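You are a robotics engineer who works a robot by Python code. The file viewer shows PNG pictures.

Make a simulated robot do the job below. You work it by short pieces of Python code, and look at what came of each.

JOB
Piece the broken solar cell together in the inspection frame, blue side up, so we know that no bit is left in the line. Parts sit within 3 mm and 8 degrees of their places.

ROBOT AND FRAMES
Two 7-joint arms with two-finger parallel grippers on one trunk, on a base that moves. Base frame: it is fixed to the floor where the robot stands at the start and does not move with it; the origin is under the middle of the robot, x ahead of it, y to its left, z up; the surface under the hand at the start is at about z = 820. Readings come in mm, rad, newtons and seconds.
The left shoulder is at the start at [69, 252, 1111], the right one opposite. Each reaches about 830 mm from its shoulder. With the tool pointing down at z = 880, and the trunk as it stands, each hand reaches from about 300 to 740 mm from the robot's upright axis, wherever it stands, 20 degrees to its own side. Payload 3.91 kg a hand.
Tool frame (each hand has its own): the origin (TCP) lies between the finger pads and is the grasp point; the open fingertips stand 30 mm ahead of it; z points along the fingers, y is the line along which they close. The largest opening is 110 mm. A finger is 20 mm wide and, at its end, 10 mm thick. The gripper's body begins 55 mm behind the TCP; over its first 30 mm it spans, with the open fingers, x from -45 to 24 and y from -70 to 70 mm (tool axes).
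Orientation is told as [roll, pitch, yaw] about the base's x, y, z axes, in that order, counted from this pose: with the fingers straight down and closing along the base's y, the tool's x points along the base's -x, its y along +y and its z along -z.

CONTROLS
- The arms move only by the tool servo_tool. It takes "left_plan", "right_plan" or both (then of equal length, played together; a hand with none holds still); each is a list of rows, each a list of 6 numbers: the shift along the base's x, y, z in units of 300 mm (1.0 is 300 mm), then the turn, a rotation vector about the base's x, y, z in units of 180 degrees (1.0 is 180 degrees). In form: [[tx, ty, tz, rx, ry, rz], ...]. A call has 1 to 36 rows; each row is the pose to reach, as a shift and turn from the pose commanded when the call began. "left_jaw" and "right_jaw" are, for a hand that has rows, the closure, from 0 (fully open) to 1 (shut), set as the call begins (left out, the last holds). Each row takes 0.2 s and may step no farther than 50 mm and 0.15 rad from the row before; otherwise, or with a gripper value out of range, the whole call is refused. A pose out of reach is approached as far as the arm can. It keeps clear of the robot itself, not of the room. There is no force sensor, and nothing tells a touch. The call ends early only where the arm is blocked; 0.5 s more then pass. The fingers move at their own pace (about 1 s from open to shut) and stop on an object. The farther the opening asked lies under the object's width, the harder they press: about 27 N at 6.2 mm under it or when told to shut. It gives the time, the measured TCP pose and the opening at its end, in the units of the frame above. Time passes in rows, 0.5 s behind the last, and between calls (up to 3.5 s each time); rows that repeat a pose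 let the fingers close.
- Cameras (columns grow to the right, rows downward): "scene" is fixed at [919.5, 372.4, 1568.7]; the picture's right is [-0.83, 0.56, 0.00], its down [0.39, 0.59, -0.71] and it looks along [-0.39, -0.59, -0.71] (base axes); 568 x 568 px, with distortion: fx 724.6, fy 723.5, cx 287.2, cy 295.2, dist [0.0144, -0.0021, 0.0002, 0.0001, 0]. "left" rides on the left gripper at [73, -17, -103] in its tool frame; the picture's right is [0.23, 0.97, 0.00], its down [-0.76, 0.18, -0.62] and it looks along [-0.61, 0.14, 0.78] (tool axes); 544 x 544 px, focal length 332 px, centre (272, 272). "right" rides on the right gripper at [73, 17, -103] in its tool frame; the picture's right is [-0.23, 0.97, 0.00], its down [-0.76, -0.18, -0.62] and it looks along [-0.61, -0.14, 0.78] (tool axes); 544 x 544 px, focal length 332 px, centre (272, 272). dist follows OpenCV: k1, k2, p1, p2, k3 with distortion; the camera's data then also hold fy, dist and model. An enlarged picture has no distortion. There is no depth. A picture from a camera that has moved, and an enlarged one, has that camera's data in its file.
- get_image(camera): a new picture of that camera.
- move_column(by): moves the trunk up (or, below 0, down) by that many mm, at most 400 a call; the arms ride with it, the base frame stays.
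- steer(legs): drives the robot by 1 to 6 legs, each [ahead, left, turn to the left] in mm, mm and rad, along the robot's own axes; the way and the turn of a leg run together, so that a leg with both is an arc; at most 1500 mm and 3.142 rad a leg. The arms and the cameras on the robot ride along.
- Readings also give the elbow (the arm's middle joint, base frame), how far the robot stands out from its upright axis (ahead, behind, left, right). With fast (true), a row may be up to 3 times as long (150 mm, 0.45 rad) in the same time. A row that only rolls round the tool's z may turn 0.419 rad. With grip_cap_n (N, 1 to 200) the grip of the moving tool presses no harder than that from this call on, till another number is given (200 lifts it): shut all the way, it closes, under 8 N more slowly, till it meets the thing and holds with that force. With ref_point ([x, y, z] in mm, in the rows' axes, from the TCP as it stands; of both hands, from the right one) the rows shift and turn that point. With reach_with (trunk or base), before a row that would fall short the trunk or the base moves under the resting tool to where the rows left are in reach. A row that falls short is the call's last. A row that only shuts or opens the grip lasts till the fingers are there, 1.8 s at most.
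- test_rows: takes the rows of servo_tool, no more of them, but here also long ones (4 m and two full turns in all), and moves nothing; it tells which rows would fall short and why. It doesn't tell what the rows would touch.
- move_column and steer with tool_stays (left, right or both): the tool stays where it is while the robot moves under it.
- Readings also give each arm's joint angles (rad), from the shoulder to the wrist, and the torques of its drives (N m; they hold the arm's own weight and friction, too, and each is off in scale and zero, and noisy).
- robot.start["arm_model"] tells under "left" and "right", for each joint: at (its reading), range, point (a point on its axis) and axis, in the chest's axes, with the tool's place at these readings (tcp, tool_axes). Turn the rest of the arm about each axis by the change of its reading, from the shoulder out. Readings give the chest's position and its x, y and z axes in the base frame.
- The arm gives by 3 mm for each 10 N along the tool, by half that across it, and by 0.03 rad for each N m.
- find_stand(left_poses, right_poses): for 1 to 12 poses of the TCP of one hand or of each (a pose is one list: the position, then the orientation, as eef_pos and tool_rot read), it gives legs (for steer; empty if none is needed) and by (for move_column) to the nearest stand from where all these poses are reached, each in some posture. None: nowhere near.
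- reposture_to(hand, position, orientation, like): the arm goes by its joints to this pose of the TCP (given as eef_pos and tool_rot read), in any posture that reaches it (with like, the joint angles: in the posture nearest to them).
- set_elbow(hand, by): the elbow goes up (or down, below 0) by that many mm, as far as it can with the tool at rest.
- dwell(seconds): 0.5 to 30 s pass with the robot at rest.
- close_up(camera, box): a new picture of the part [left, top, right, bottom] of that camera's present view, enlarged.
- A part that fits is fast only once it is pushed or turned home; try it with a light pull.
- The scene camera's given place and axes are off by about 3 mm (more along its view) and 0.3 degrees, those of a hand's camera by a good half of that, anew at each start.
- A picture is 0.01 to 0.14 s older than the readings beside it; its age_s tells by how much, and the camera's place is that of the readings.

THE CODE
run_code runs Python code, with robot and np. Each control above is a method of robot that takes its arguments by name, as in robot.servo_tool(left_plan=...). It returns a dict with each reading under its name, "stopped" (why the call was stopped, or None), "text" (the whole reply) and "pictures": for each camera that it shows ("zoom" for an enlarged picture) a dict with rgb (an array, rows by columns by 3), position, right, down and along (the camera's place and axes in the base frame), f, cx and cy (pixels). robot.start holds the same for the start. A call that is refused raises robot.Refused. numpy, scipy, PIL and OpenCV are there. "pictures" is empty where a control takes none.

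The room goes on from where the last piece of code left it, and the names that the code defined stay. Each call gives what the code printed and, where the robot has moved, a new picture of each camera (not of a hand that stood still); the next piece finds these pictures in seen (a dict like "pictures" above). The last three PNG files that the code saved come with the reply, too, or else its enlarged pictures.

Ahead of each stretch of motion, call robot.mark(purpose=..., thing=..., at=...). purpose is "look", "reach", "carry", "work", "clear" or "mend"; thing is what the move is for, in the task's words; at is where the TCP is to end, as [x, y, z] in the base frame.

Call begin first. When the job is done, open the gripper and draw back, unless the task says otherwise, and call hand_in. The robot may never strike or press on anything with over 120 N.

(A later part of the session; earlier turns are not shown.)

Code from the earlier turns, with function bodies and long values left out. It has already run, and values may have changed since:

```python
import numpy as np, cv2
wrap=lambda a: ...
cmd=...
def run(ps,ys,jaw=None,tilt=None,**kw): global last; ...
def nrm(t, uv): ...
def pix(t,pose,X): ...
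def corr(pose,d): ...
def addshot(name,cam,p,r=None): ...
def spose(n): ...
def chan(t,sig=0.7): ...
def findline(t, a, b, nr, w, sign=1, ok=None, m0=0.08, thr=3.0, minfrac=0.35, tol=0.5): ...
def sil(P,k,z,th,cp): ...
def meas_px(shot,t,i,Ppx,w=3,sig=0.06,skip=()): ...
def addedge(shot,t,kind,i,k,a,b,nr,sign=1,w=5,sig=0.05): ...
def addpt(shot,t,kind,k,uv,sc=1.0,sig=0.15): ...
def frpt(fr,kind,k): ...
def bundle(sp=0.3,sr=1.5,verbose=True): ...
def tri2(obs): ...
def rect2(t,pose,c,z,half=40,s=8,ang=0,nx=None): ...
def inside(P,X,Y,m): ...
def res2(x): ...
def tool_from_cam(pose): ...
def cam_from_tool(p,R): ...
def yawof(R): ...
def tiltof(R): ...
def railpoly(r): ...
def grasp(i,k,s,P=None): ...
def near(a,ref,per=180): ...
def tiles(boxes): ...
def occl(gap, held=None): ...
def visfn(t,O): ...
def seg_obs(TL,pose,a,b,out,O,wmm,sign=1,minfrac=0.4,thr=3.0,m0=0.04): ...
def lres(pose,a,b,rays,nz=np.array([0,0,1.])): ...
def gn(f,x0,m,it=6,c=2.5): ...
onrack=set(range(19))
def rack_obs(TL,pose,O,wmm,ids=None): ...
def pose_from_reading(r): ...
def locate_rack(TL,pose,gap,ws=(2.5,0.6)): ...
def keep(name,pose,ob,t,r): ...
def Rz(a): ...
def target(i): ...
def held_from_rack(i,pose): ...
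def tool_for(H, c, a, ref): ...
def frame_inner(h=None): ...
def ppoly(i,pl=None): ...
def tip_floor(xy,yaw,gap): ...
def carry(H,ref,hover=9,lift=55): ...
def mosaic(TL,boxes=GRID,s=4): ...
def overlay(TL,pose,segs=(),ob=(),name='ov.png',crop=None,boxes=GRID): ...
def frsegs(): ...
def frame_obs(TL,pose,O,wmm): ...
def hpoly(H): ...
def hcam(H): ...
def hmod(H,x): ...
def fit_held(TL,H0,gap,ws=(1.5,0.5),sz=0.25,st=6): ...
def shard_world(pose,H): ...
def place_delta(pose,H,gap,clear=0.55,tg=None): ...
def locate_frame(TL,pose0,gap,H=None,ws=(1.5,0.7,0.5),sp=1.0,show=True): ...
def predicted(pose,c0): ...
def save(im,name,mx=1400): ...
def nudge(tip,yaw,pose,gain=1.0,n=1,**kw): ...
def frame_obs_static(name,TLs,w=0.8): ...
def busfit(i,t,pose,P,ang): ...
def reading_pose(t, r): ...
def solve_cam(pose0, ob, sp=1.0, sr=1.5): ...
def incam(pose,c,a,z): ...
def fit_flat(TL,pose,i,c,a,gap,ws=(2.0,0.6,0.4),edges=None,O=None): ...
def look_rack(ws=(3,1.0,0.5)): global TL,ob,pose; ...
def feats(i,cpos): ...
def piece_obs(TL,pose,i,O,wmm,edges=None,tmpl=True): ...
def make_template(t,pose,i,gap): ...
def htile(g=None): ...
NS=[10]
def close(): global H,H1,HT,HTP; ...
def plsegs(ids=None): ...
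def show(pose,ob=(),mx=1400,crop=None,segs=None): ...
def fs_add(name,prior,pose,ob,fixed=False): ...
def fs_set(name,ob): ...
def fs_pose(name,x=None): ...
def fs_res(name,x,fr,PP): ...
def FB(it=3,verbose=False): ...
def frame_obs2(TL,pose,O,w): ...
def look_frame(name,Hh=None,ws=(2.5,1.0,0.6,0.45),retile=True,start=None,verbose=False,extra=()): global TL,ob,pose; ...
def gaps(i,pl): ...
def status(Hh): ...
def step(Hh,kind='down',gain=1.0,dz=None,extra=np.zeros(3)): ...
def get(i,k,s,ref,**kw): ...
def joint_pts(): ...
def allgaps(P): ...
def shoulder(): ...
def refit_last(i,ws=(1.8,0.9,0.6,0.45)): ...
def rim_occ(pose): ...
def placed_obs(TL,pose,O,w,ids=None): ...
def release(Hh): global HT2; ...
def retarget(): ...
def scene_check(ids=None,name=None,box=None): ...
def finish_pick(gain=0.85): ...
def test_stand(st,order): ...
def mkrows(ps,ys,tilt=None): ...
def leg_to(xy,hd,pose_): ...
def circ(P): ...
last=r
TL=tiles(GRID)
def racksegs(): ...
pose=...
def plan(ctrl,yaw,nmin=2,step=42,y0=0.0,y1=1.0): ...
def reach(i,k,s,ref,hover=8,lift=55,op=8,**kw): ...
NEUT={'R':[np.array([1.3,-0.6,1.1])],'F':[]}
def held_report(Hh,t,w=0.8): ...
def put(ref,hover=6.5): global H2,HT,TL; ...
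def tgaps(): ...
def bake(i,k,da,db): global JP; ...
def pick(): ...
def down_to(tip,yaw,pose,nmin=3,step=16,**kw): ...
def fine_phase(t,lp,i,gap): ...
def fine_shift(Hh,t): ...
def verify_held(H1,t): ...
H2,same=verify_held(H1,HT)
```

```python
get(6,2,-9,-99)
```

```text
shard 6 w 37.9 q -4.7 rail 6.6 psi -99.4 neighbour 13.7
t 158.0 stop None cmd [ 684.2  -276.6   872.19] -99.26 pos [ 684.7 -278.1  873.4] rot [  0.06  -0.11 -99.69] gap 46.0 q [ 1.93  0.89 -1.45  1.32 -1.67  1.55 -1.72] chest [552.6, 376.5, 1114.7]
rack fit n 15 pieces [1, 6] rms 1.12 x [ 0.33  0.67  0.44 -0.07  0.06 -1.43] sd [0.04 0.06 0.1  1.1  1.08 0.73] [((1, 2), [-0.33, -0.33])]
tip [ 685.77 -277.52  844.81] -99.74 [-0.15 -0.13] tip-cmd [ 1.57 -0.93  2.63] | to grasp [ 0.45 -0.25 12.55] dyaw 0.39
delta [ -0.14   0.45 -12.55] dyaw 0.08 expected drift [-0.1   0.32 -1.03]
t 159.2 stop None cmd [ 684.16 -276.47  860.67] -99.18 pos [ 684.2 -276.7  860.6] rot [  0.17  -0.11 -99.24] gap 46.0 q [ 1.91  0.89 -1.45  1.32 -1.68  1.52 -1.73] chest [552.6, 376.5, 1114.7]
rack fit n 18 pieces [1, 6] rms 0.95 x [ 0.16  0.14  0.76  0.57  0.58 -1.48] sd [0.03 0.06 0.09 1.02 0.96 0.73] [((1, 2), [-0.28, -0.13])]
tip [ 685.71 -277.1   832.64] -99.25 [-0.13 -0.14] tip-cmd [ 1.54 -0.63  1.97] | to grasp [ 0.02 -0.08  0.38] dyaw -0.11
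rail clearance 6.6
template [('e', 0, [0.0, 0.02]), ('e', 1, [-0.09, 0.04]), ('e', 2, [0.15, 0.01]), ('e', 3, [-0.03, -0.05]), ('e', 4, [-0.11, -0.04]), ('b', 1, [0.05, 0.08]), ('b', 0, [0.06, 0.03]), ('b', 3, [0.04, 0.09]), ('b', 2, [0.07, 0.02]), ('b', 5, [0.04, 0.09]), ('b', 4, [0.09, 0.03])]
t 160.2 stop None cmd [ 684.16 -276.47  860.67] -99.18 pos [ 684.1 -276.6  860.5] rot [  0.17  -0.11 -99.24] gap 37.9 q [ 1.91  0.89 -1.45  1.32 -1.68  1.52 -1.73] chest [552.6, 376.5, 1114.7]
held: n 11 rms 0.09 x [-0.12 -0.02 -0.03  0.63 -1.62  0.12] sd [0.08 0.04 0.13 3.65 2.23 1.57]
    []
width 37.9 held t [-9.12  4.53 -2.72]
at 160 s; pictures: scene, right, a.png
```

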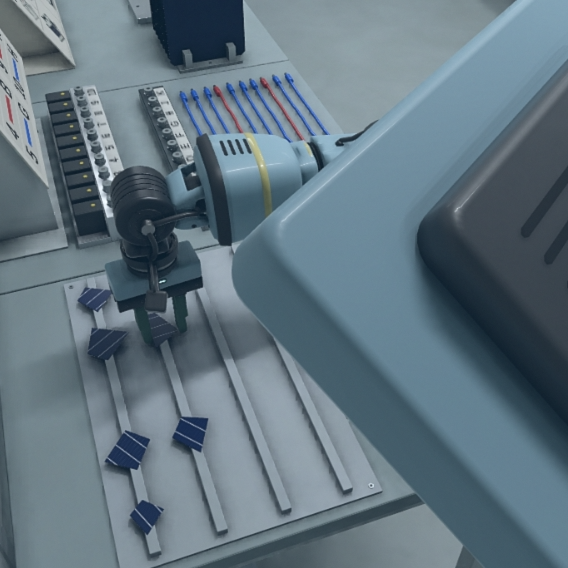

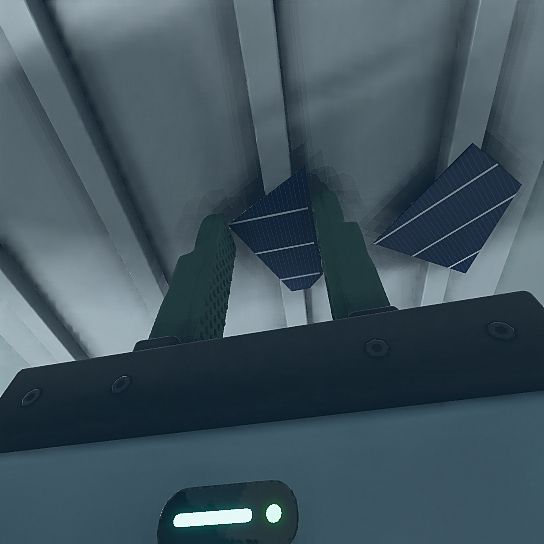

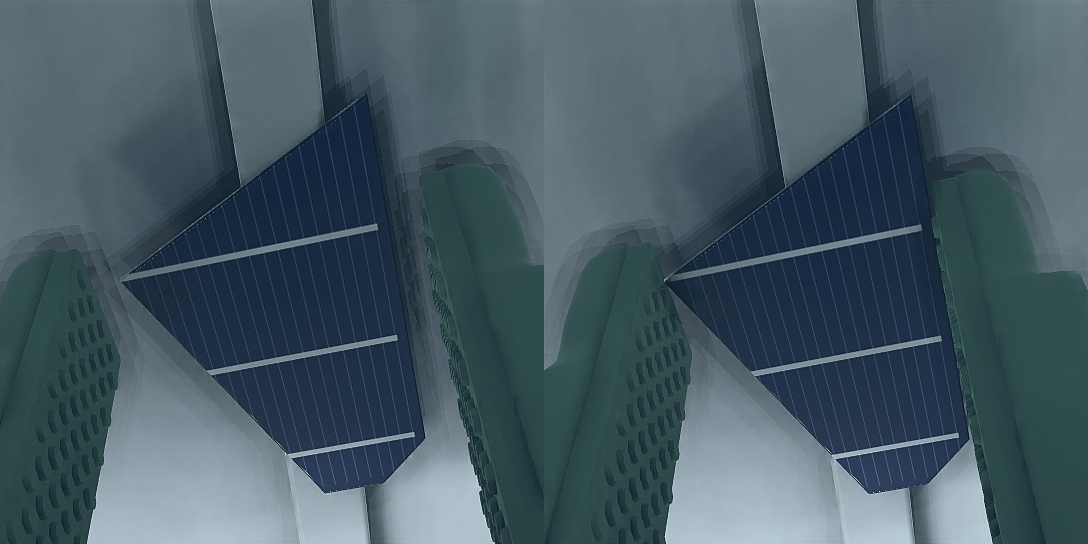

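```python
put(-194)
```

```text
t 164.0 stop None cmd [ 330.32 -220.36  874.16] -193.94 pos [ 329.7 -220.6  875.2] rot [  0.23   0.   166.04] gap 37.9 q [ 1.86  1.91 -1.53  1.96 -1.57  1.38 -0.45] chest [551.9, 376.2, 1113.2]
in hand: bus [[-0.04, -0.04], [-0.03, -0.03], [-0.03, -0.03], [-0.03, -0.02], [-0.03, -0.02], [-0.03, -0.03]] fine [ 0.   -0.    0.    0.01 -0.01] amp 1.21 1.28
p6_73 n 118 frame edges [0, 1, 2] pieces [7, 9, 10, 11, 12, 13, 14, 15, 16, 17] med 0.46 bad 0 x [0.9  0.35 0.7  1.95 0.59 0.56] sd [0.09 0.1  0.13]
  tip [ 331.01 -220.36  846.31] 166.11 [-0.07  0.08] tip-cmd [ 0.69 -0.    2.15]
shard err [-0.61  0.66] 0.15 deg tilt [-0.11 -0.06] tip above support 6.76 shard top above floor 11.87
delta [ 0.62 -0.69 -5.71] dyaw -0.03 expected drift [ 0.45 -0.49 -0.18]
t 164.9 stop None cmd [ 330.48 -220.56  868.63] -193.97 pos [ 331.8 -220.2  869.4] rot [  0.17  -0.11 166.16] gap 37.9 q [ 1.85  1.9  -1.54  1.96 -1.58  1.36 -0.44] chest [551.9, 376.2, 1113.2]
p6_74 n 122 frame edges [0, 1, 2] pieces [7, 9, 10, 11, 12, 13, 14, 15, 16, 17] med 0.47 bad 0 x [ 0.18 -0.58  0.03  0.86 -0.34 -0.91] sd [0.09 0.1  0.13]
  tip [ 331.95 -221.02  840.92] 166.15 [-0.03  0.11] tip-cmd [ 1.47 -0.46  2.29]
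  commanded [ 0.16 -0.2  -5.53] -0.03 moved [ 0.94 -0.66 -5.39] 0.04 dq [ -7.  -7. -11.  -5.  -5. -16.   2.] tau [2.32, 4.65, 8.23, -0.31]
shard err [ 0.33 -0.01] 0.19 deg tilt [-0.13 -0.09] tip above support 1.37 shard top above floor 6.48
  gaps if dropped now {15: 0.2, 11: 0.56, 'rimu': 1.28, 'rimv': 0.76}
at 165 s; pictures: scene, right, a.png
```

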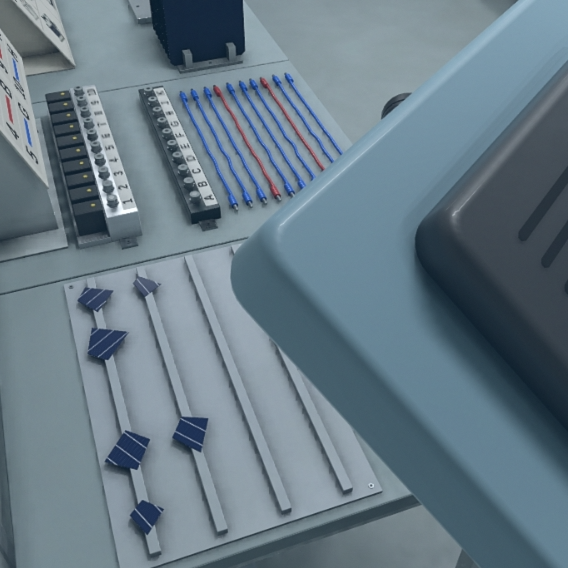

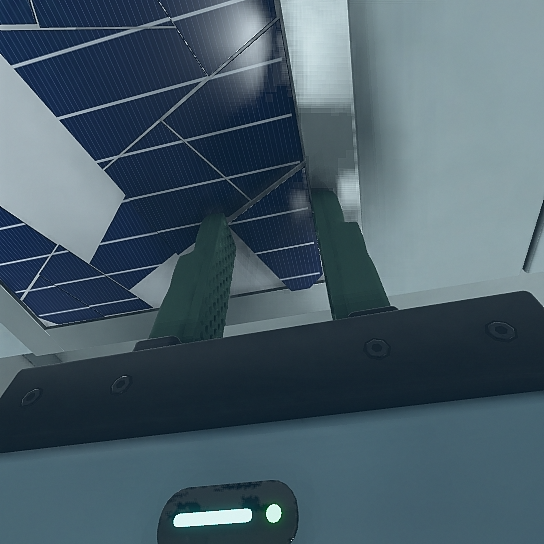

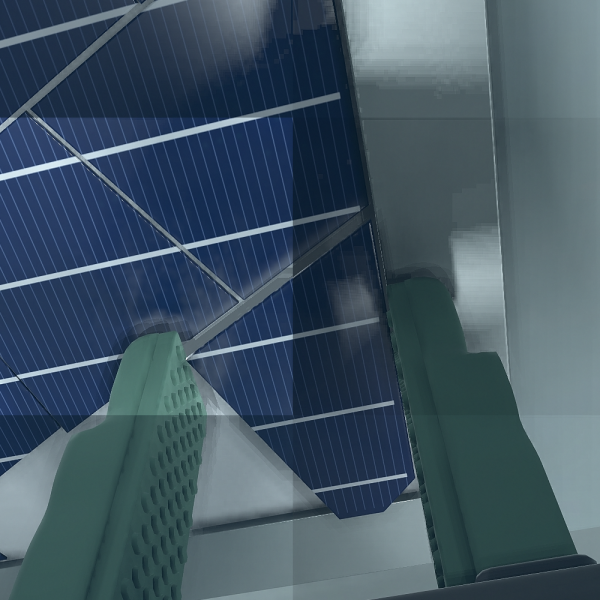

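```python
step(H2,'nudge',gain=1.0,dz=0)
```

```text
shard err [ 0.33 -0.01] 0.19 deg tilt [-0.13 -0.09] tip above support 1.37 shard top above floor 6.48
delta [-0.32 -0.03  0.  ] dyaw -0.19
t 165.4 stop None cmd [ 330.16 -220.59  868.63] -194.16 pos [ 331.8 -220.2  869.3] rot [  0.17  -0.06 165.53] gap 37.9 q [ 1.85  1.9  -1.54  1.96 -1.58  1.36 -0.43] chest [551.9, 376.2, 1113.2]
p6_75 n 117 frame edges [0, 1, 2] pieces [7, 9, 10, 11, 12, 13, 14, 15, 16, 17] med 0.46 bad 0 x [ 0.12 -0.67  0.61  1.13  0.37  1.17] sd [0.09 0.1  0.13]
  tip [ 331.95 -221.04  840.86] 165.62 [-0.03  0.11] tip-cmd [ 1.79 -0.45  2.24]
  commanded [-0.32 -0.03  0.  ] -0.19 moved [ 0.   -0.02 -0.05] -0.53 dq [-2.  0.  0.  0.  0.  0.  8.] tau [2.41, 4.5, 8.81, -0.28]
shard err [0.31 0.07] -0.34 deg tilt [-0.14 -0.09] tip above support 1.32 shard top above floor 6.43
  gaps if dropped now {15: 0.3, 11: 0.49, 'rimu': 1.24, 'rimv': 0.79}
at 165 s; pictures: scene, a.png
```

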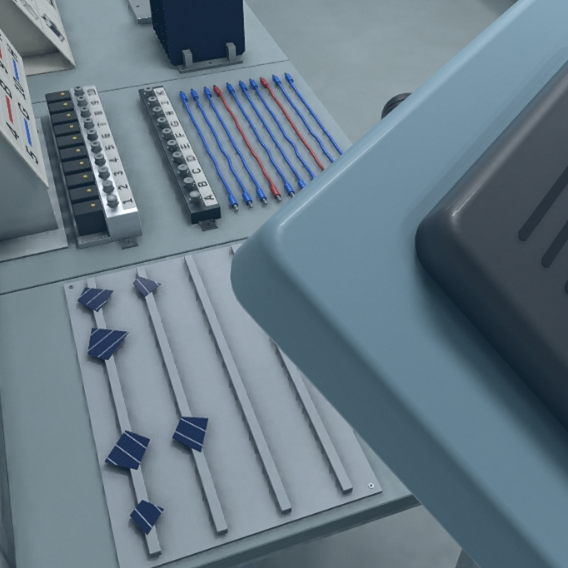

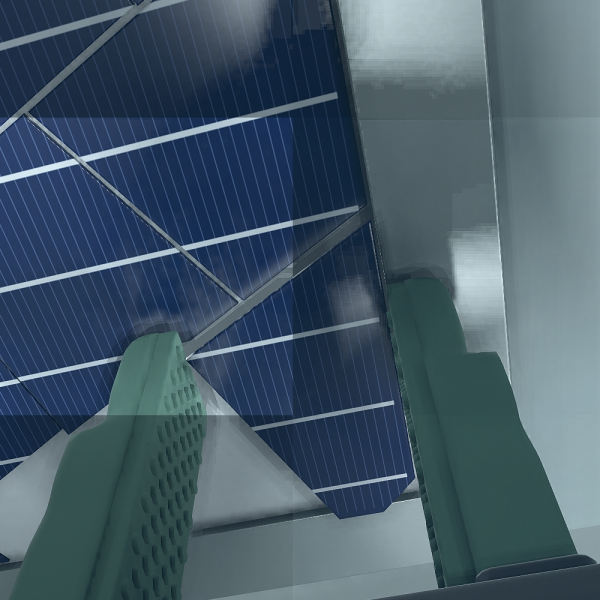

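```python
def raw_step(Hh,d,dy=0.0):
    p0,R0=tool_from_cam(pose); c0=dict(cmd); pz=pose; d=np.array(d,float); l0=last
    run([cmd['p']+d*0.7,cmd['p']+d],[cmd['yaw']+dy]*2)
    NS[0]+=1; look_frame('p%d_%d'%(Hh['i'],NS[0]),Hh,ws=(1.5,0.7,0.45),start=predicted(pz,c0))
    p,R=tool_from_cam(pose); print('  commanded',d,dy,'moved',p-p0,'%.2f'%wrap(yawof(R)-yawof(R0)),'dq',1000*(np.array(last['right_joint angles'])-l0['right_joint angles']))
    status(Hh); save(mosaic(TL)['rgb'][300:1300,600:1600],'a.png',600)
raw_step(H2,[-0.15,-0.1,0],0.08)
```

```text
t 165.9 stop None cmd [ 330.01 -220.69  868.63] -194.08 pos [ 331.8 -220.2  869.3] rot [  0.17  -0.06 165.64] gap 37.9 q [ 1.85  1.9  -1.54  1.96 -1.58  1.36 -0.43] chest [551.9, 376.2, 1113.2]
p6_76 n 117 frame edges [0, 1, 2] pieces [7, 9, 10, 11, 12, 13, 14, 15, 16, 17] med 0.46 bad 0 x [ 0.13 -0.66  0.61  1.12  0.39  0.43] sd [0.09 0.1  0.13]
  tip [ 331.95 -221.04  840.86] 165.65 [-0.03  0.11] tip-cmd [ 1.95 -0.35  2.24]
  commanded [-0.15 -0.1   0.  ] 0.08 moved [0.01 0.   0.  ] 0.03 dq [0. 0. 0. 0. 0. 0. 0.]
shard err [0.32 0.06] -0.31 deg tilt [-0.14 -0.09] tip above support 1.32 shard top above floor 6.43
  gaps if dropped now {15: 0.29, 11: 0.49, 'rimu': 1.25, 'rimv': 0.81}
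at 166 s; pictures: scene, a.png
```

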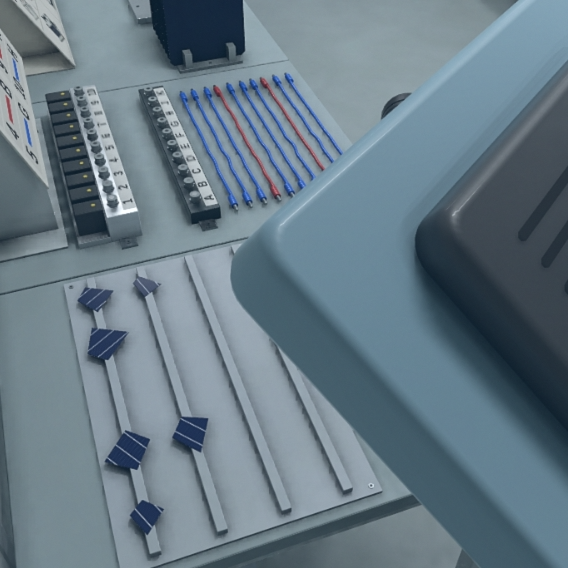

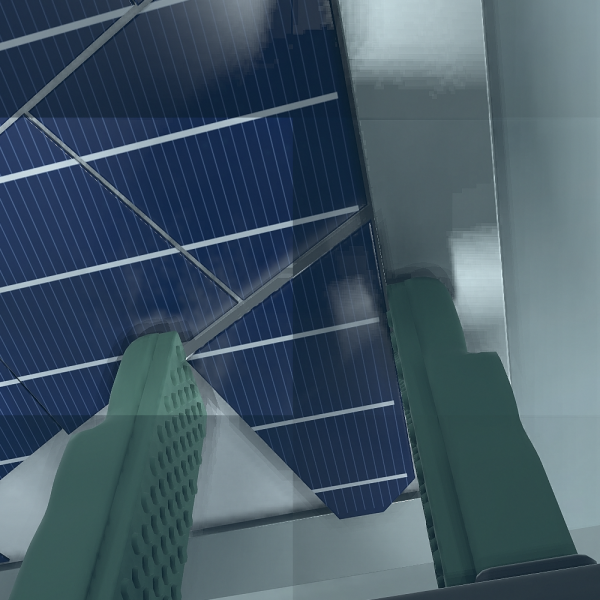

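```python
release(H2)
```

```text
t 166.5 stop None cmd [ 330.01 -220.69  868.63] -194.08 pos [ 331.8 -220.2  869.4] rot [  0.17  -0.06 165.64] gap 44.8 q [ 1.85  1.9  -1.54  1.96 -1.58  1.36 -0.43] chest [551.9, 376.2, 1113.2]
q6_77 n 115 frame edges [0, 1, 2] pieces [7, 9, 10, 11, 12, 13, 14, 15, 16, 17] med 0.47 bad 0 x [ 0.12 -0.64  0.57  1.08  0.18  0.27] sd [0.09 0.1  0.13]
  tip [ 331.95 -221.03  840.88] 165.64 [-0.03  0.1 ] tip-cmd [ 1.94 -0.34  2.26]
  hand moved [-0.01  0.01  0.02]
flat 6 n 11 rms 0.52 moved [ 0.05 -0.08] 0.00 deg sd [0.02 0.03 0.05] | off target [0.66 0.16] -0.31 deg
    []
q6_77 n 158 frame edges [0, 1, 2] pieces [6, 7, 9, 10, 11, 12, 13, 14, 15, 16, 17] med 0.38 bad 0 x [ 0.13 -0.64  0.61  0.81  0.67  0.3 ] sd [0.09 0.1  0.13]
  tip [ 331.95 -221.03  840.92] 165.64 [-0.05  0.12] tip-cmd [ 1.94 -0.35  2.29]
  drop [ 0.02 -0.08] -0.01 off nominal [0.64 0.16] -0.33 gaps {15: 0.28, 11: 0.48, 'rimu': 1.3, 'rimv': 0.74}
held: n 11 rms 0.33 x [-0.14 -0.03  0.23 -0.82 -1.31 -0.12] sd [0.17 0.04 0.28 4.68 3.79 1.76]
    []
retarget: min gap 0.28 (rim 0.35) max 1.81, largest shift 0.43
at 167 s; pictures: scene, right, a.png
```

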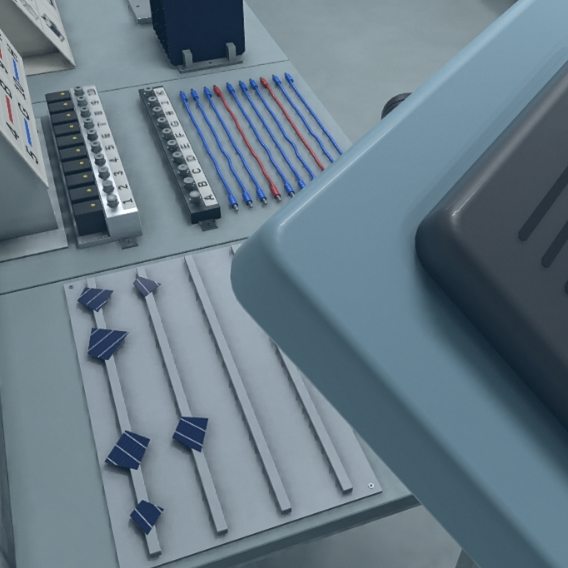

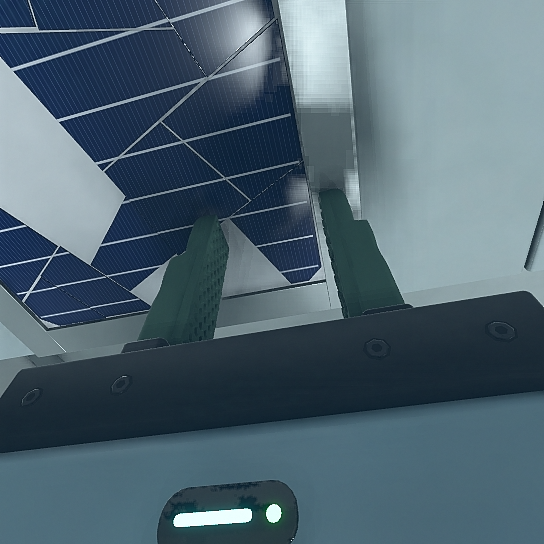

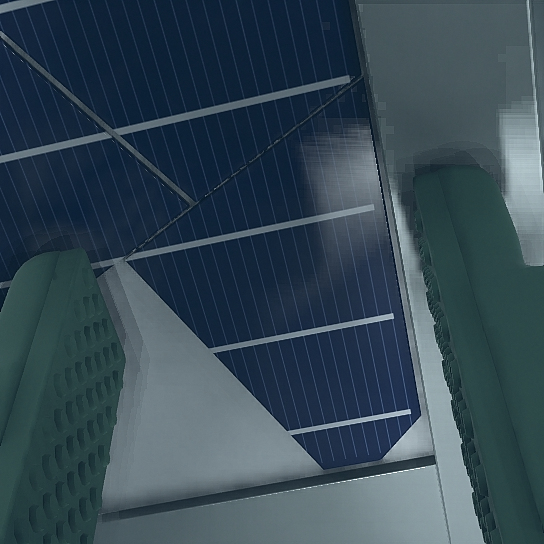

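```python
NEUT['R']=NEUT['R'][3:]; print(np.mean(NEUT['R'],0)); print({k:v for k,v in tgaps().items() if k[0] in onrack or k[1] in onrack}); get(4,2,-0.8,-259)
```

```text
[ 1.51 -0.41  1.59]
{(5, 7): 0.89, (5, 13): 0.68, (1, 13): 0.82, (1, 17): 0.72, (0, 17): 0.68, (0, 1): 1.03, (1, 3): 0.94, (0, 3): 0.56, (0, 18): 0.83, (3, 18): 1.05, (3, 4): 1.0, (4, 18): 0.58, (5, 8): 0.68, (1, 10): 0.82, (3, 10): 0.46, (4, 16): 0.55, (6, 8): 0.53, (8, 11): 0.82, (5, 'rim2'): 0.99, (8, 'rim2'): 0.91, (4, 'rim2'): 1.17, (0, 'rim2'): 0.88}
shard 4 w 31.7 q -6.7 rail 1.5 psi -259.5 neighbour 44.6
t 170.8 stop None cmd [822.75 -42.41 871.77] -259.39 pos [822.9 -43.4 872.5] rot [  0.4   -0.06 100.67] gap 39.0 q [ 1.92  0.5  -1.47  1.61 -1.71  1.61  1.74] chest [551.7, 376.5, 1115.9]
rack fit n 10 pieces [3, 4, 8] rms 0.56 x [0.32 0.11 0.42 0.71 0.   0.1 ] sd [0.03 0.04 0.09 1.26 1.07 0.55] []
tip [824.42 -43.06 843.22] 100.71 [0.02 0.39] tip-cmd [ 1.67 -0.65  1.45] | to grasp [-0.25  0.04 10.96] dyaw -0.20
delta [ -0.16   0.24 -10.96] dyaw -0.04 expected drift [-0.11  0.17  0.1 ]
t 172.1 stop None cmd [822.7  -42.33 860.72] -259.43 pos [823.5 -42.7 862.2] rot [  0.34   0.06 100.27] gap 39.0 q [ 1.9   0.5  -1.48  1.61 -1.73  1.59  1.75] chest [551.6, 376.5, 1115.9]
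rack fit n 11 pieces [3, 4, 8] rms 0.61 x [-0.01 -0.17 -0.45  0.75 -0.41 -1.03] sd [0.02 0.04 0.07 1.25 1.05 0.57] []
tip [823.74 -42.96 832.18] 100.22 [-0.04  0.37] tip-cmd [ 1.04 -0.63  1.47] | to grasp [-0.05 -0.53 -0.08] dyaw 0.28
rail clearance 1.2
template [('e', 0, [0.07, -0.06]), ('e', 1, [0.07, -0.08]), ('e', 2, [0.03, 0.01]), ('e', 3, [-0.18, 0.05]), ('b', 1, [0.19, 0.18]), ('b', 0, [-0.07, -0.07]), ('b', 3, [0.15, 0.14]), ('b', 2, [-0.05, -0.03])]
t 173.4 stop None cmd [822.7  -42.33 860.72] -259.43 pos [823.6 -42.7 862.3] rot [  0.34   0.06 100.27] gap 31.6 q [ 1.9   0.5  -1.48  1.61 -1.73  1.59  1.75] chest [551.6, 376.6, 1115.9]
held: n 8 rms 0.16 x [ 0.04  0.54  0.06 -0.57  2.07  1.47] sd [0.08 0.03 0.13 5.66 4.37 2.4 ]
    []
width 31.7 held t [ 0.78 -2.64 -3.14]
at 173 s; pictures: scene, right, a.png
```

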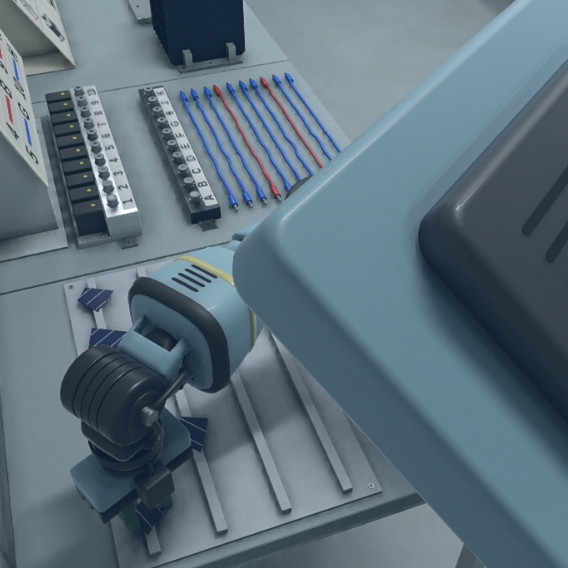

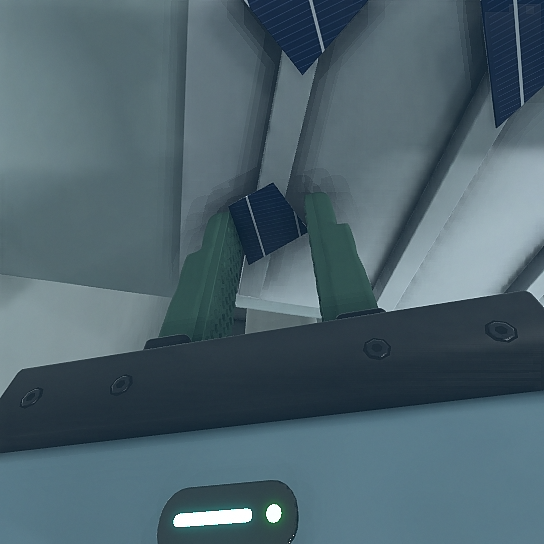

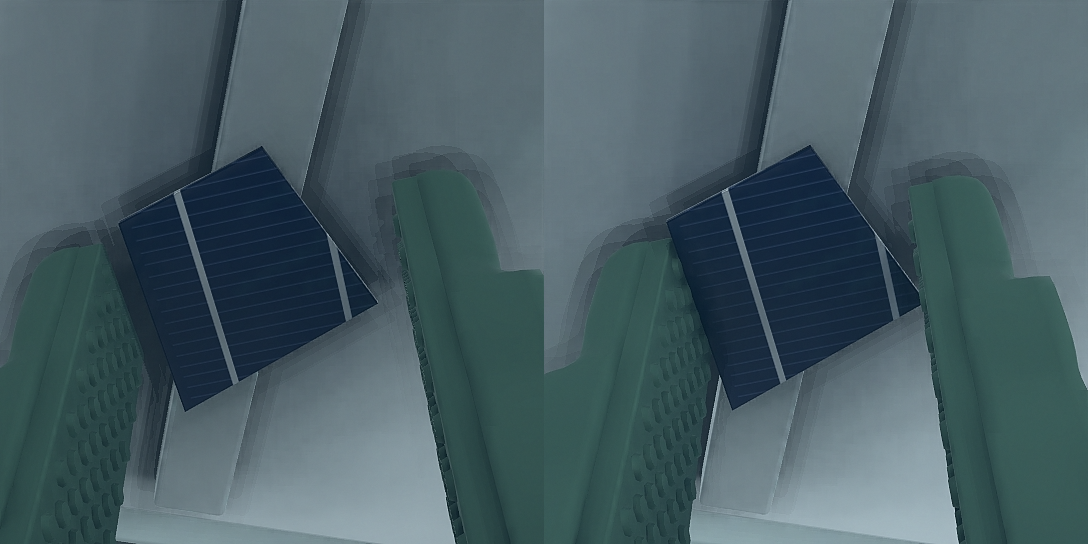

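```python
NEUT['F']=[np.array([1.45,-0.55,2.05])]*10; put(-284)
```

```text
t 176.8 stop None cmd [ 461.33 -148.13  873.98] -284.41 pos [ 461.7 -149.2  873.1] rot [ 0.   -0.11 75.46] gap 31.6 q [ 1.76  1.67 -1.4   2.23 -1.64  1.43  1.65] chest [552.1, 375.7, 1113.3]
in hand: bus [[-0.01, -0.01], [-0.01, -0.01], [0.01, 0.02], [0.01, 0.02]] fine [-0.   -0.   -0.01 -0.   -0.01] amp 1.25 1.33
p4_80 n 99 frame edges [2, 3] pieces [2, 7, 10, 11, 12, 13, 14, 16, 17, 18] med 0.32 bad 1 x [-0.48  1.15  0.71 -2.34 -0.75  0.05] sd [0.09 0.1  0.13]
  tip [ 462.66 -148.04  845.51] 75.50 [-0.06 -0.08] tip-cmd [1.33 0.09 1.53]
shard err [-0.12  0.65] 0.01 deg tilt [0.19 0.43] tip above support 5.98 shard top above floor 11.50
delta [ 0.12 -0.65 -4.93] dyaw -0.00 expected drift [ 0.08 -0.47  0.38]
t 177.8 stop None cmd [ 461.36 -148.31  868.67] -284.41 pos [ 462.5 -149.   870.5] rot [ 0.   -0.11 75.46] gap 31.6 q [ 1.75  1.67 -1.41  2.22 -1.65  1.42  1.65] chest [552.1, 375.7, 1113.3]
p4_81 n 96 frame edges [2, 3] pieces [2, 7, 10, 11, 12, 13, 14, 16, 17, 18] med 0.35 bad 1 x [-1.12  0.39 -0.56 -1.93 -0.8   1.05] sd [0.09 0.1  0.13]
  tip [ 462.43 -148.6   841.  ] 75.52 [-0.05 -0.11] tip-cmd [ 1.07 -0.29  2.33]
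  commanded [ 0.04 -0.18 -5.31] -0.00 moved [-0.23 -0.57 -4.51] 0.02 dq [ -9.  -2.  -7.  -3.  -7. -14.  -1.] tau [5.61, 5.55, 7.98, 0.2]
shard err [-0.35  0.09] 0.03 deg tilt [0.17 0.46] tip above support 1.47 shard top above floor 6.99
  gaps if dropped now {18: 0.45, 16: 0.66, 'rimu': 1.54}
at 178 s; pictures: scene, right, a.png
```

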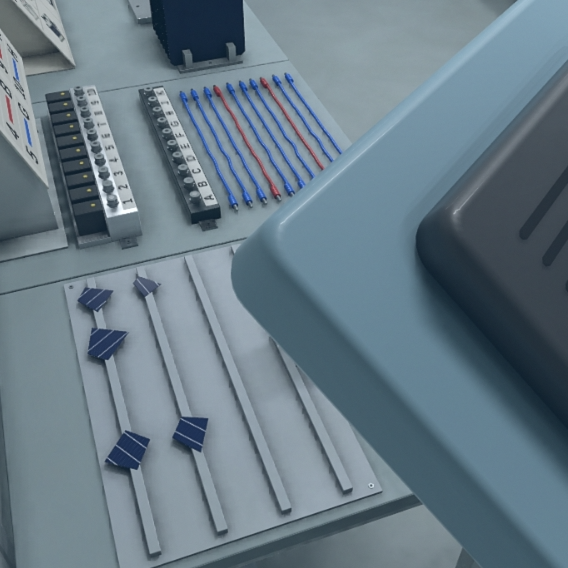

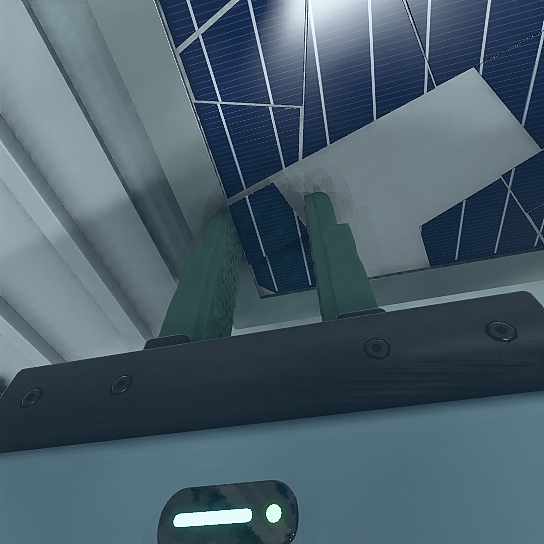

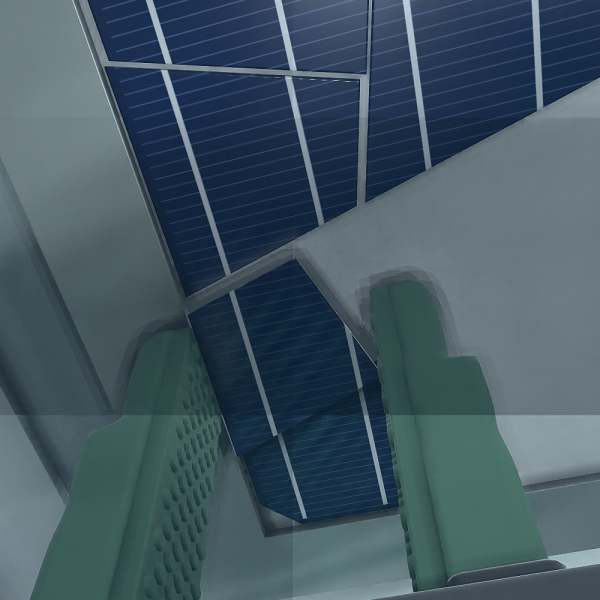

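```python
release(H2); print({k:v for k,v in tgaps().items() if k[0] in onrack or k[1] in onrack})
```

```text
t 178.4 stop None cmd [ 461.36 -148.31  868.67] -284.41 pos [ 462.4 -149.   870.4] rot [ 0.   -0.11 75.46] gap 38.3 q [ 1.75  1.67 -1.41  2.22 -1.65  1.42  1.65] chest [552.1, 375.7, 1113.3]
q4_82 n 98 frame edges [2, 3] pieces [2, 7, 10, 11, 12, 13, 14, 16, 17, 18] med 0.33 bad 1 x [-1.14  0.38 -0.5  -1.99 -0.7   0.96] sd [0.09 0.1  0.12]
  tip [ 462.31 -148.62  840.96] 75.51 [-0.06 -0.1 ] tip-cmd [ 0.94 -0.31  2.29]
  hand moved [-0.13 -0.02 -0.04]
flat 4 n 8 rms 0.42 moved [-0.11 -0.04] 0.01 deg sd [0.02 0.04 0.07] | off target [-0.87  0.41] -0.12 deg
    []
q4_82 n 138 frame edges [2, 3] pieces [2, 4, 7, 10, 11, 12, 13, 14, 16, 17, 18] med 0.32 bad 1 x [-1.15  0.37 -0.51 -2.05 -0.51  0.96] sd [0.09 0.1  0.12]
  tip [ 462.31 -148.63  840.94] 75.51 [-0.06 -0.09] tip-cmd [ 0.94 -0.31  2.27]
  drop [-0.11 -0.05] 0.03 off nominal [-0.87  0.4 ] -0.10 gaps {18: 0.48, 16: 0.62, 'rimu': 1.65}
held: n 8 rms 0.36 x [-0.03 -0.    0.07  5.25  2.42  0.79] sd [0.14 0.04 0.28 8.74 6.66 2.49]
    []
retarget: min gap 0.28 (rim 0.35) max 1.82, largest shift 0.66
{(5, 7): 0.88, (5, 13): 0.68, (1, 13): 0.72, (1, 17): 0.72, (0, 17): 0.68, (0, 1): 1.07, (1, 3): 0.81, (0, 3): 0.56, (0, 18): 0.85, (3, 18): 1.27, (3, 4): 0.77, (5, 8): 0.68, (1, 10): 0.81, (3, 10): 0.44, (6, 8): 0.52, (8, 11): 0.82, (5, 'rim2'): 0.99, (8, 'rim2'): 0.91, (0, 'rim2'): 0.86}
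at 178 s; pictures: scene, right, a.png
```

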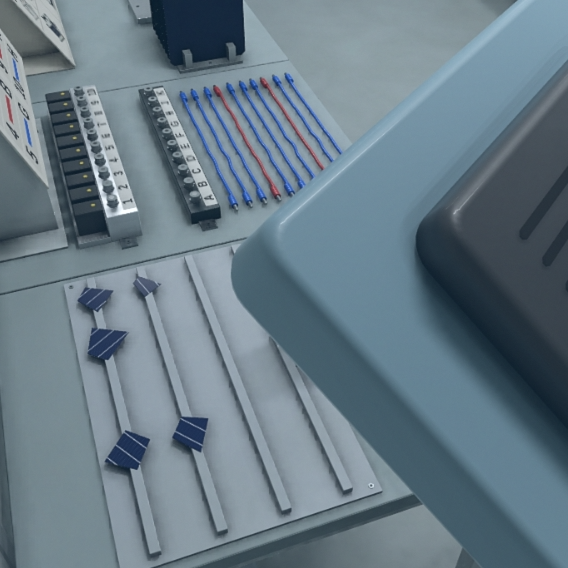

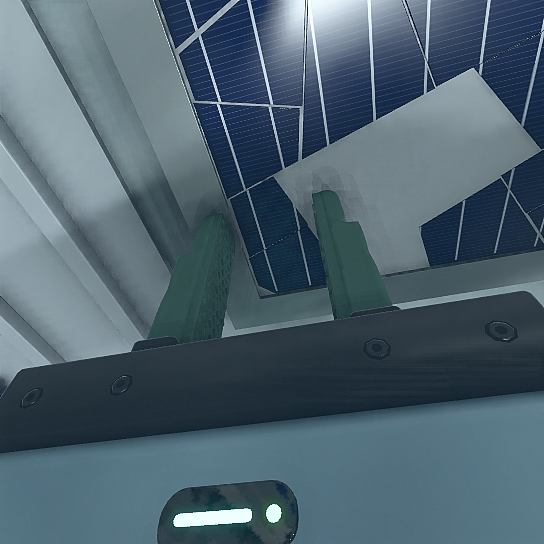

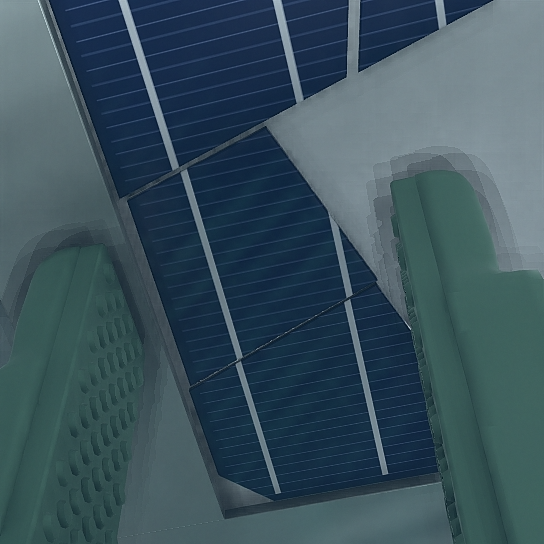

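```python
get(8,1,4.5,-310)
```

```text
shard 8 w 38.3 q 6.1 rail 2.7 psi -309.9 neighbour 9.7
t 181.3 stop None cmd [ 736.37 -109.79  871.8 ] -309.76 pos [ 737.2 -110.5  872.4] rot [ 0.29  0.11 50.19] gap 46.4 q [ 1.89  0.8  -1.43  1.77 -1.71  1.6   2.49] chest [552.7, 377.3, 1114.5]
rack fit n 11 pieces [3, 8] rms 0.66 x [-0.84 -0.32 -0.22 -0.21 -0.72 -0.32] sd [0.06 0.04 0.13 1.21 1.33 0.7 ] []
tip [ 737.58 -111.    843.39] 50.14 [0.09 0.26] tip-cmd [ 1.21 -1.21  1.59] | to grasp [-0.77  0.22 11.13] dyaw -0.00
delta [  0.27   0.75 -11.13] dyaw -0.00 expected drift [ 0.19  0.54 -0.02]
t 182.3 stop None cmd [ 736.44 -109.59  860.7 ] -309.76 pos [ 736.7 -110.8  860.6] rot [ 0.29  0.11 50.19] gap 46.4 q [ 1.87  0.79 -1.44  1.76 -1.72  1.58  2.48] chest [552.7, 377.2, 1114.5]
rack fit n 12 pieces [3, 8] rms 0.63 x [-0.51  0.79 -0.11  0.34 -0.61 -0.3 ] sd [0.06 0.04 0.11 1.13 1.25 0.66] []
tip [ 737.8  -110.38  831.78] 50.17 [0.07 0.23] tip-cmd [ 1.36 -0.8   1.09] | to grasp [-0.12  0.05 -0.48] dyaw -0.03
rail clearance 2.8
template [('e', 0, [0.1, -0.12]), ('e', 1, [-0.0, 0.03]), ('e', 2, [-0.1, 0.09]), ('e', 3, [0.03, 0.04]), ('b', 1, [0.09, 0.06]), ('b', 0, [0.03, 0.05]), ('b', 3, [0.08, 0.06]), ('b', 2, [0.03, 0.05])]
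t 183.3 stop None cmd [ 736.44 -109.59  860.7 ] -309.76 pos [ 736.9 -110.4  861.7] rot [ 0.29  0.11 50.19] gap 37.9 q [ 1.87  0.79 -1.44  1.77 -1.72  1.58  2.49] chest [552.7, 377.2, 1114.5]
held: n 8 rms 0.20 x [ 0.   -0.08 -0.02  2.22 -2.13  1.96] sd [0.07 0.05 0.13 5.74 3.22 3.32]
    []
width 38.3 held t [ 4.38  2.44 -3.58]
at 183 s; pictures: scene, right, a.png
```

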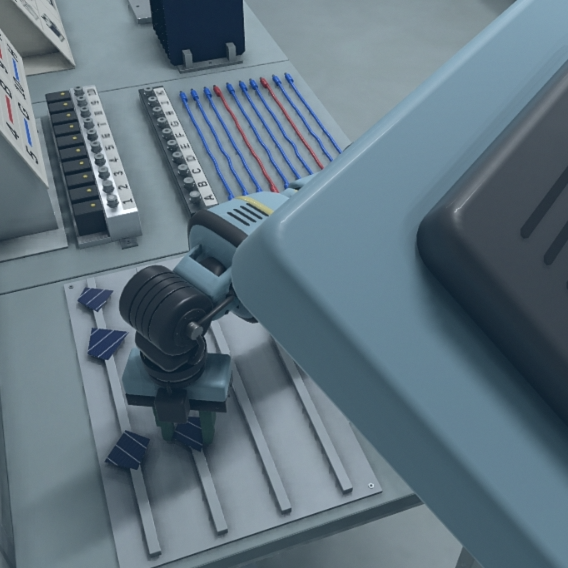

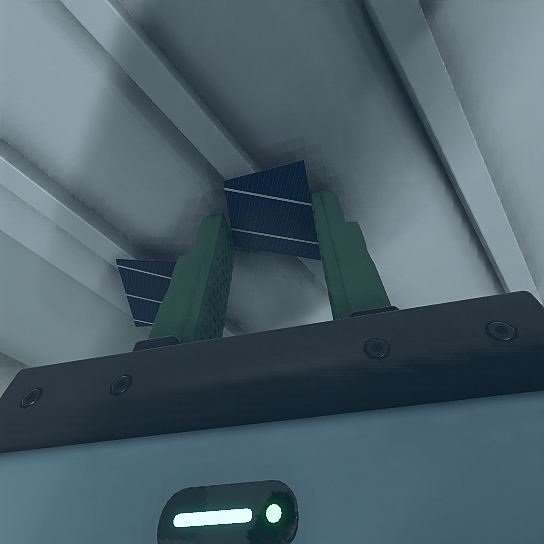

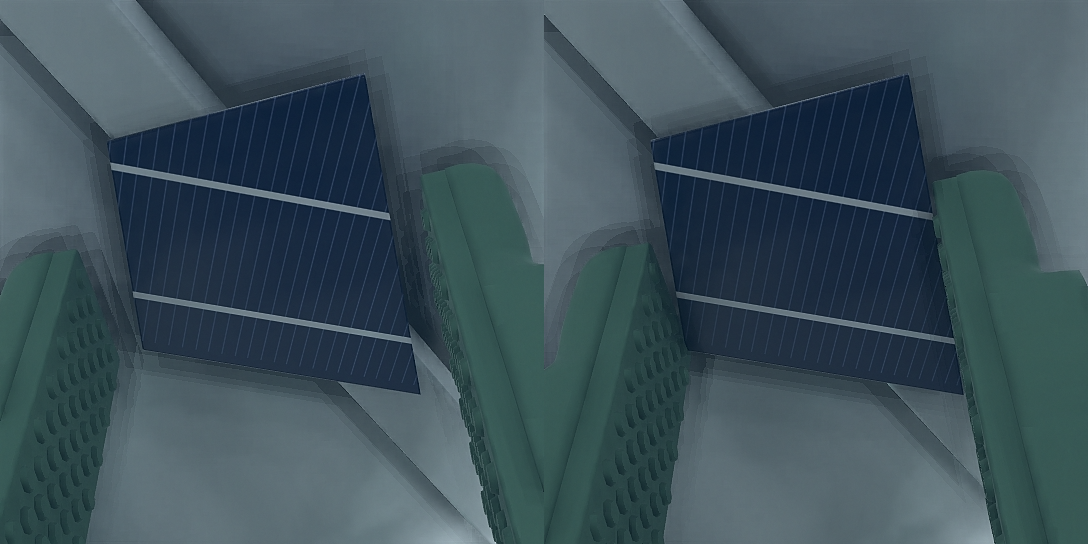

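```python
put(-170)
```

```text
t 188.4 stop None cmd [ 310.4  -188.29  874.03] -169.88 pos [ 310.  -188.3  874.3] rot [   0.4     0.   -170.05] gap 37.9 q [ 1.88  2.02 -1.58  2.07 -1.59  1.35 -0.86] chest [551.5, 376.8, 1116.4]
in hand: bus [[-0.04, -0.04], [-0.04, -0.04], [-0.05, -0.05], [-0.05, -0.06]] fine [-0.03 -0.04 -0.03 -0.03 -0.04] amp 1.18 1.06
p8_85 n 104 frame edges [0, 1] pieces [6, 7, 10, 11, 12, 13, 15, 17] med 0.43 bad 1 x [ 0.67 -0.19  0.06  0.04  1.68 -0.01] sd [0.09 0.1  0.12]
  tip [ 311.76 -188.62  845.82] -170.00 [-0.35  0.06] tip-cmd [ 1.36 -0.33  1.8 ]
shard err [-0.02  0.2 ] -0.02 deg tilt [ 0.12 -0.31] tip above support 6.29 shard top above floor 12.25
delta [ 0.02 -0.2  -5.24] dyaw 0.00 expected drift [ 0.06 -0.12  0.15]
t 189.4 stop None cmd [ 310.37 -188.38  868.63] -169.88 pos [ 310.8 -188.8  869.4] rot [   0.4     0.   -170.05] gap 37.9 q [ 1.87  2.01 -1.59  2.07 -1.6   1.34 -0.86] chest [551.5, 376.8, 1116.4]
p8_86 n 101 frame edges [0, 1] pieces [6, 7, 10, 11, 12, 13, 15, 17] med 0.45 bad 1 x [-0.13 -0.07  0.89  0.15  1.17 -0.52] sd [0.09 0.1  0.12]
  tip [ 311.53 -189.21  840.87] -170.03 [-0.35  0.08] tip-cmd [ 1.17 -0.83  2.24]
  commanded [-0.03 -0.09 -5.39] 0.00 moved [-0.23 -0.58 -4.95] -0.03 dq [ -5.  -6. -12.  -6.  -5. -16.   2.] tau [0.75, 4.16, 8.47, 0.09]
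shard err [-0.25 -0.38] -0.05 deg tilt [ 0.13 -0.34] tip above support 1.34 shard top above floor 7.30
  gaps if dropped now {11: 1.13, 13: 2.99, 6: 0.22, 'rimu': 0.74}
at 189 s; pictures: scene, right, a.png
```

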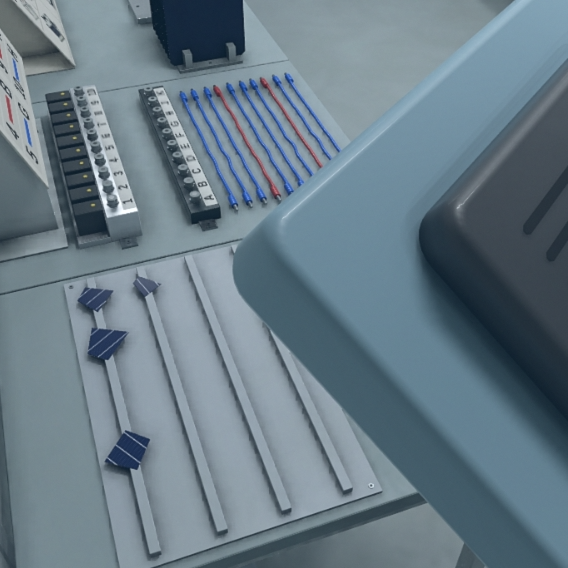

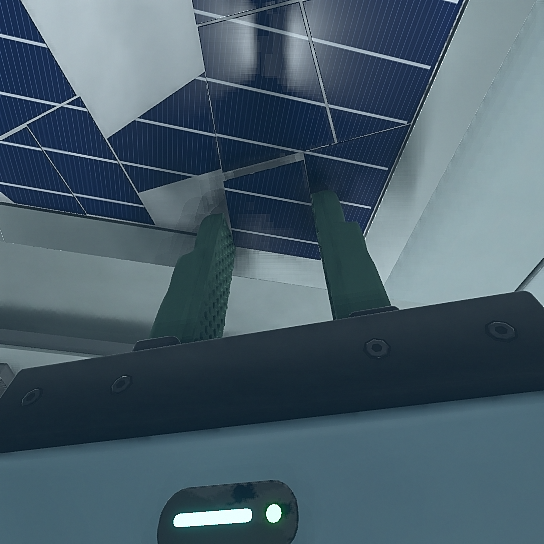

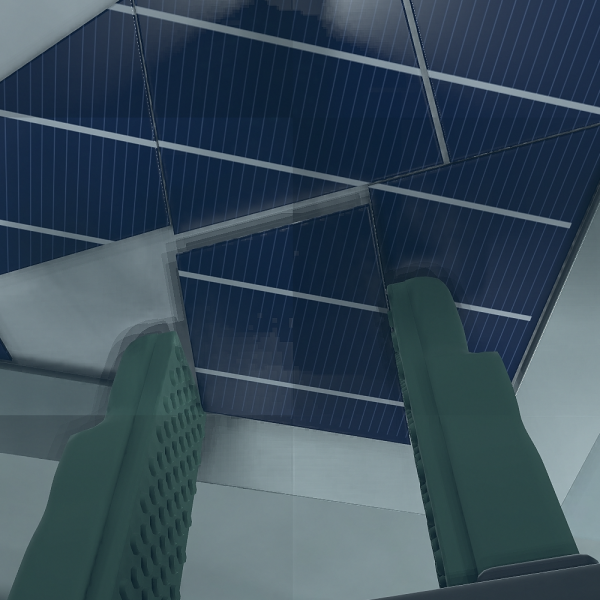

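```python
release(H2); print({k:v for k,v in tgaps().items() if k[0] in onrack or k[1] in onrack})
```

```text
t 190.0 stop None cmd [ 310.37 -188.38  868.63] -169.88 pos [ 310.8 -188.7  869.4] rot [   0.4     0.   -170.05] gap 44.9 q [ 1.87  2.01 -1.59  2.07 -1.6   1.34 -0.86] chest [551.5, 376.8, 1116.4]
q8_87 n 101 frame edges [0, 1] pieces [6, 7, 10, 11, 12, 13, 15, 17] med 0.50 bad 1 x [-0.18 -0.06  0.84  0.34  0.49 -0.49] sd [0.09 0.1  0.12]
  tip [ 311.48 -189.11  840.82] -170.03 [-0.34  0.05] tip-cmd [ 1.11 -0.73  2.19]
  hand moved [-0.06  0.1  -0.05]
flat 8 n 8 rms 0.55 moved [ 0.1  -0.01] 0.04 deg sd [0.02 0.03 0.05] | off target [ 0.28 -0.49] -0.18 deg
    []
q8_87 n 138 frame edges [0, 1] pieces [6, 7, 8, 10, 11, 12, 13, 15, 17] med 0.48 bad 1 x [-0.19 -0.06  0.82  0.43  0.11 -0.55] sd [0.09 0.1  0.12]
  tip [ 311.47 -189.11  840.8 ] -170.03 [-0.33  0.02] tip-cmd [ 1.11 -0.73  2.17]
  drop [ 0.11 -0.01] 0.05 off nominal [ 0.29 -0.49] -0.17 gaps {11: 1.03, 13: 2.9, 6: 0.18, 'rimu': 0.88}
held: n 8 rms 0.46 x [-0.12 -0.03  0.24  2.81 -4.26 -0.02] sd [0.12 0.04 0.24 6.5  4.58 2.67]
    []
retarget: min gap 0.18 (rim 0.35) max 1.83, largest shift 0.66
{(5, 7): 1.1, (5, 13): 0.76, (1, 13): 0.72, (1, 17): 0.71, (0, 17): 0.68, (0, 1): 1.06, (1, 3): 0.81, (0, 3): 0.56, (0, 18): 0.85, (3, 18): 1.27, (3, 4): 0.77, (5, 8): 0.81, (1, 10): 0.81, (3, 10): 0.44, (5, 'rim2'): 1.05, (0, 'rim2'): 0.86}
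at 190 s; pictures: scene, right, a.png
```

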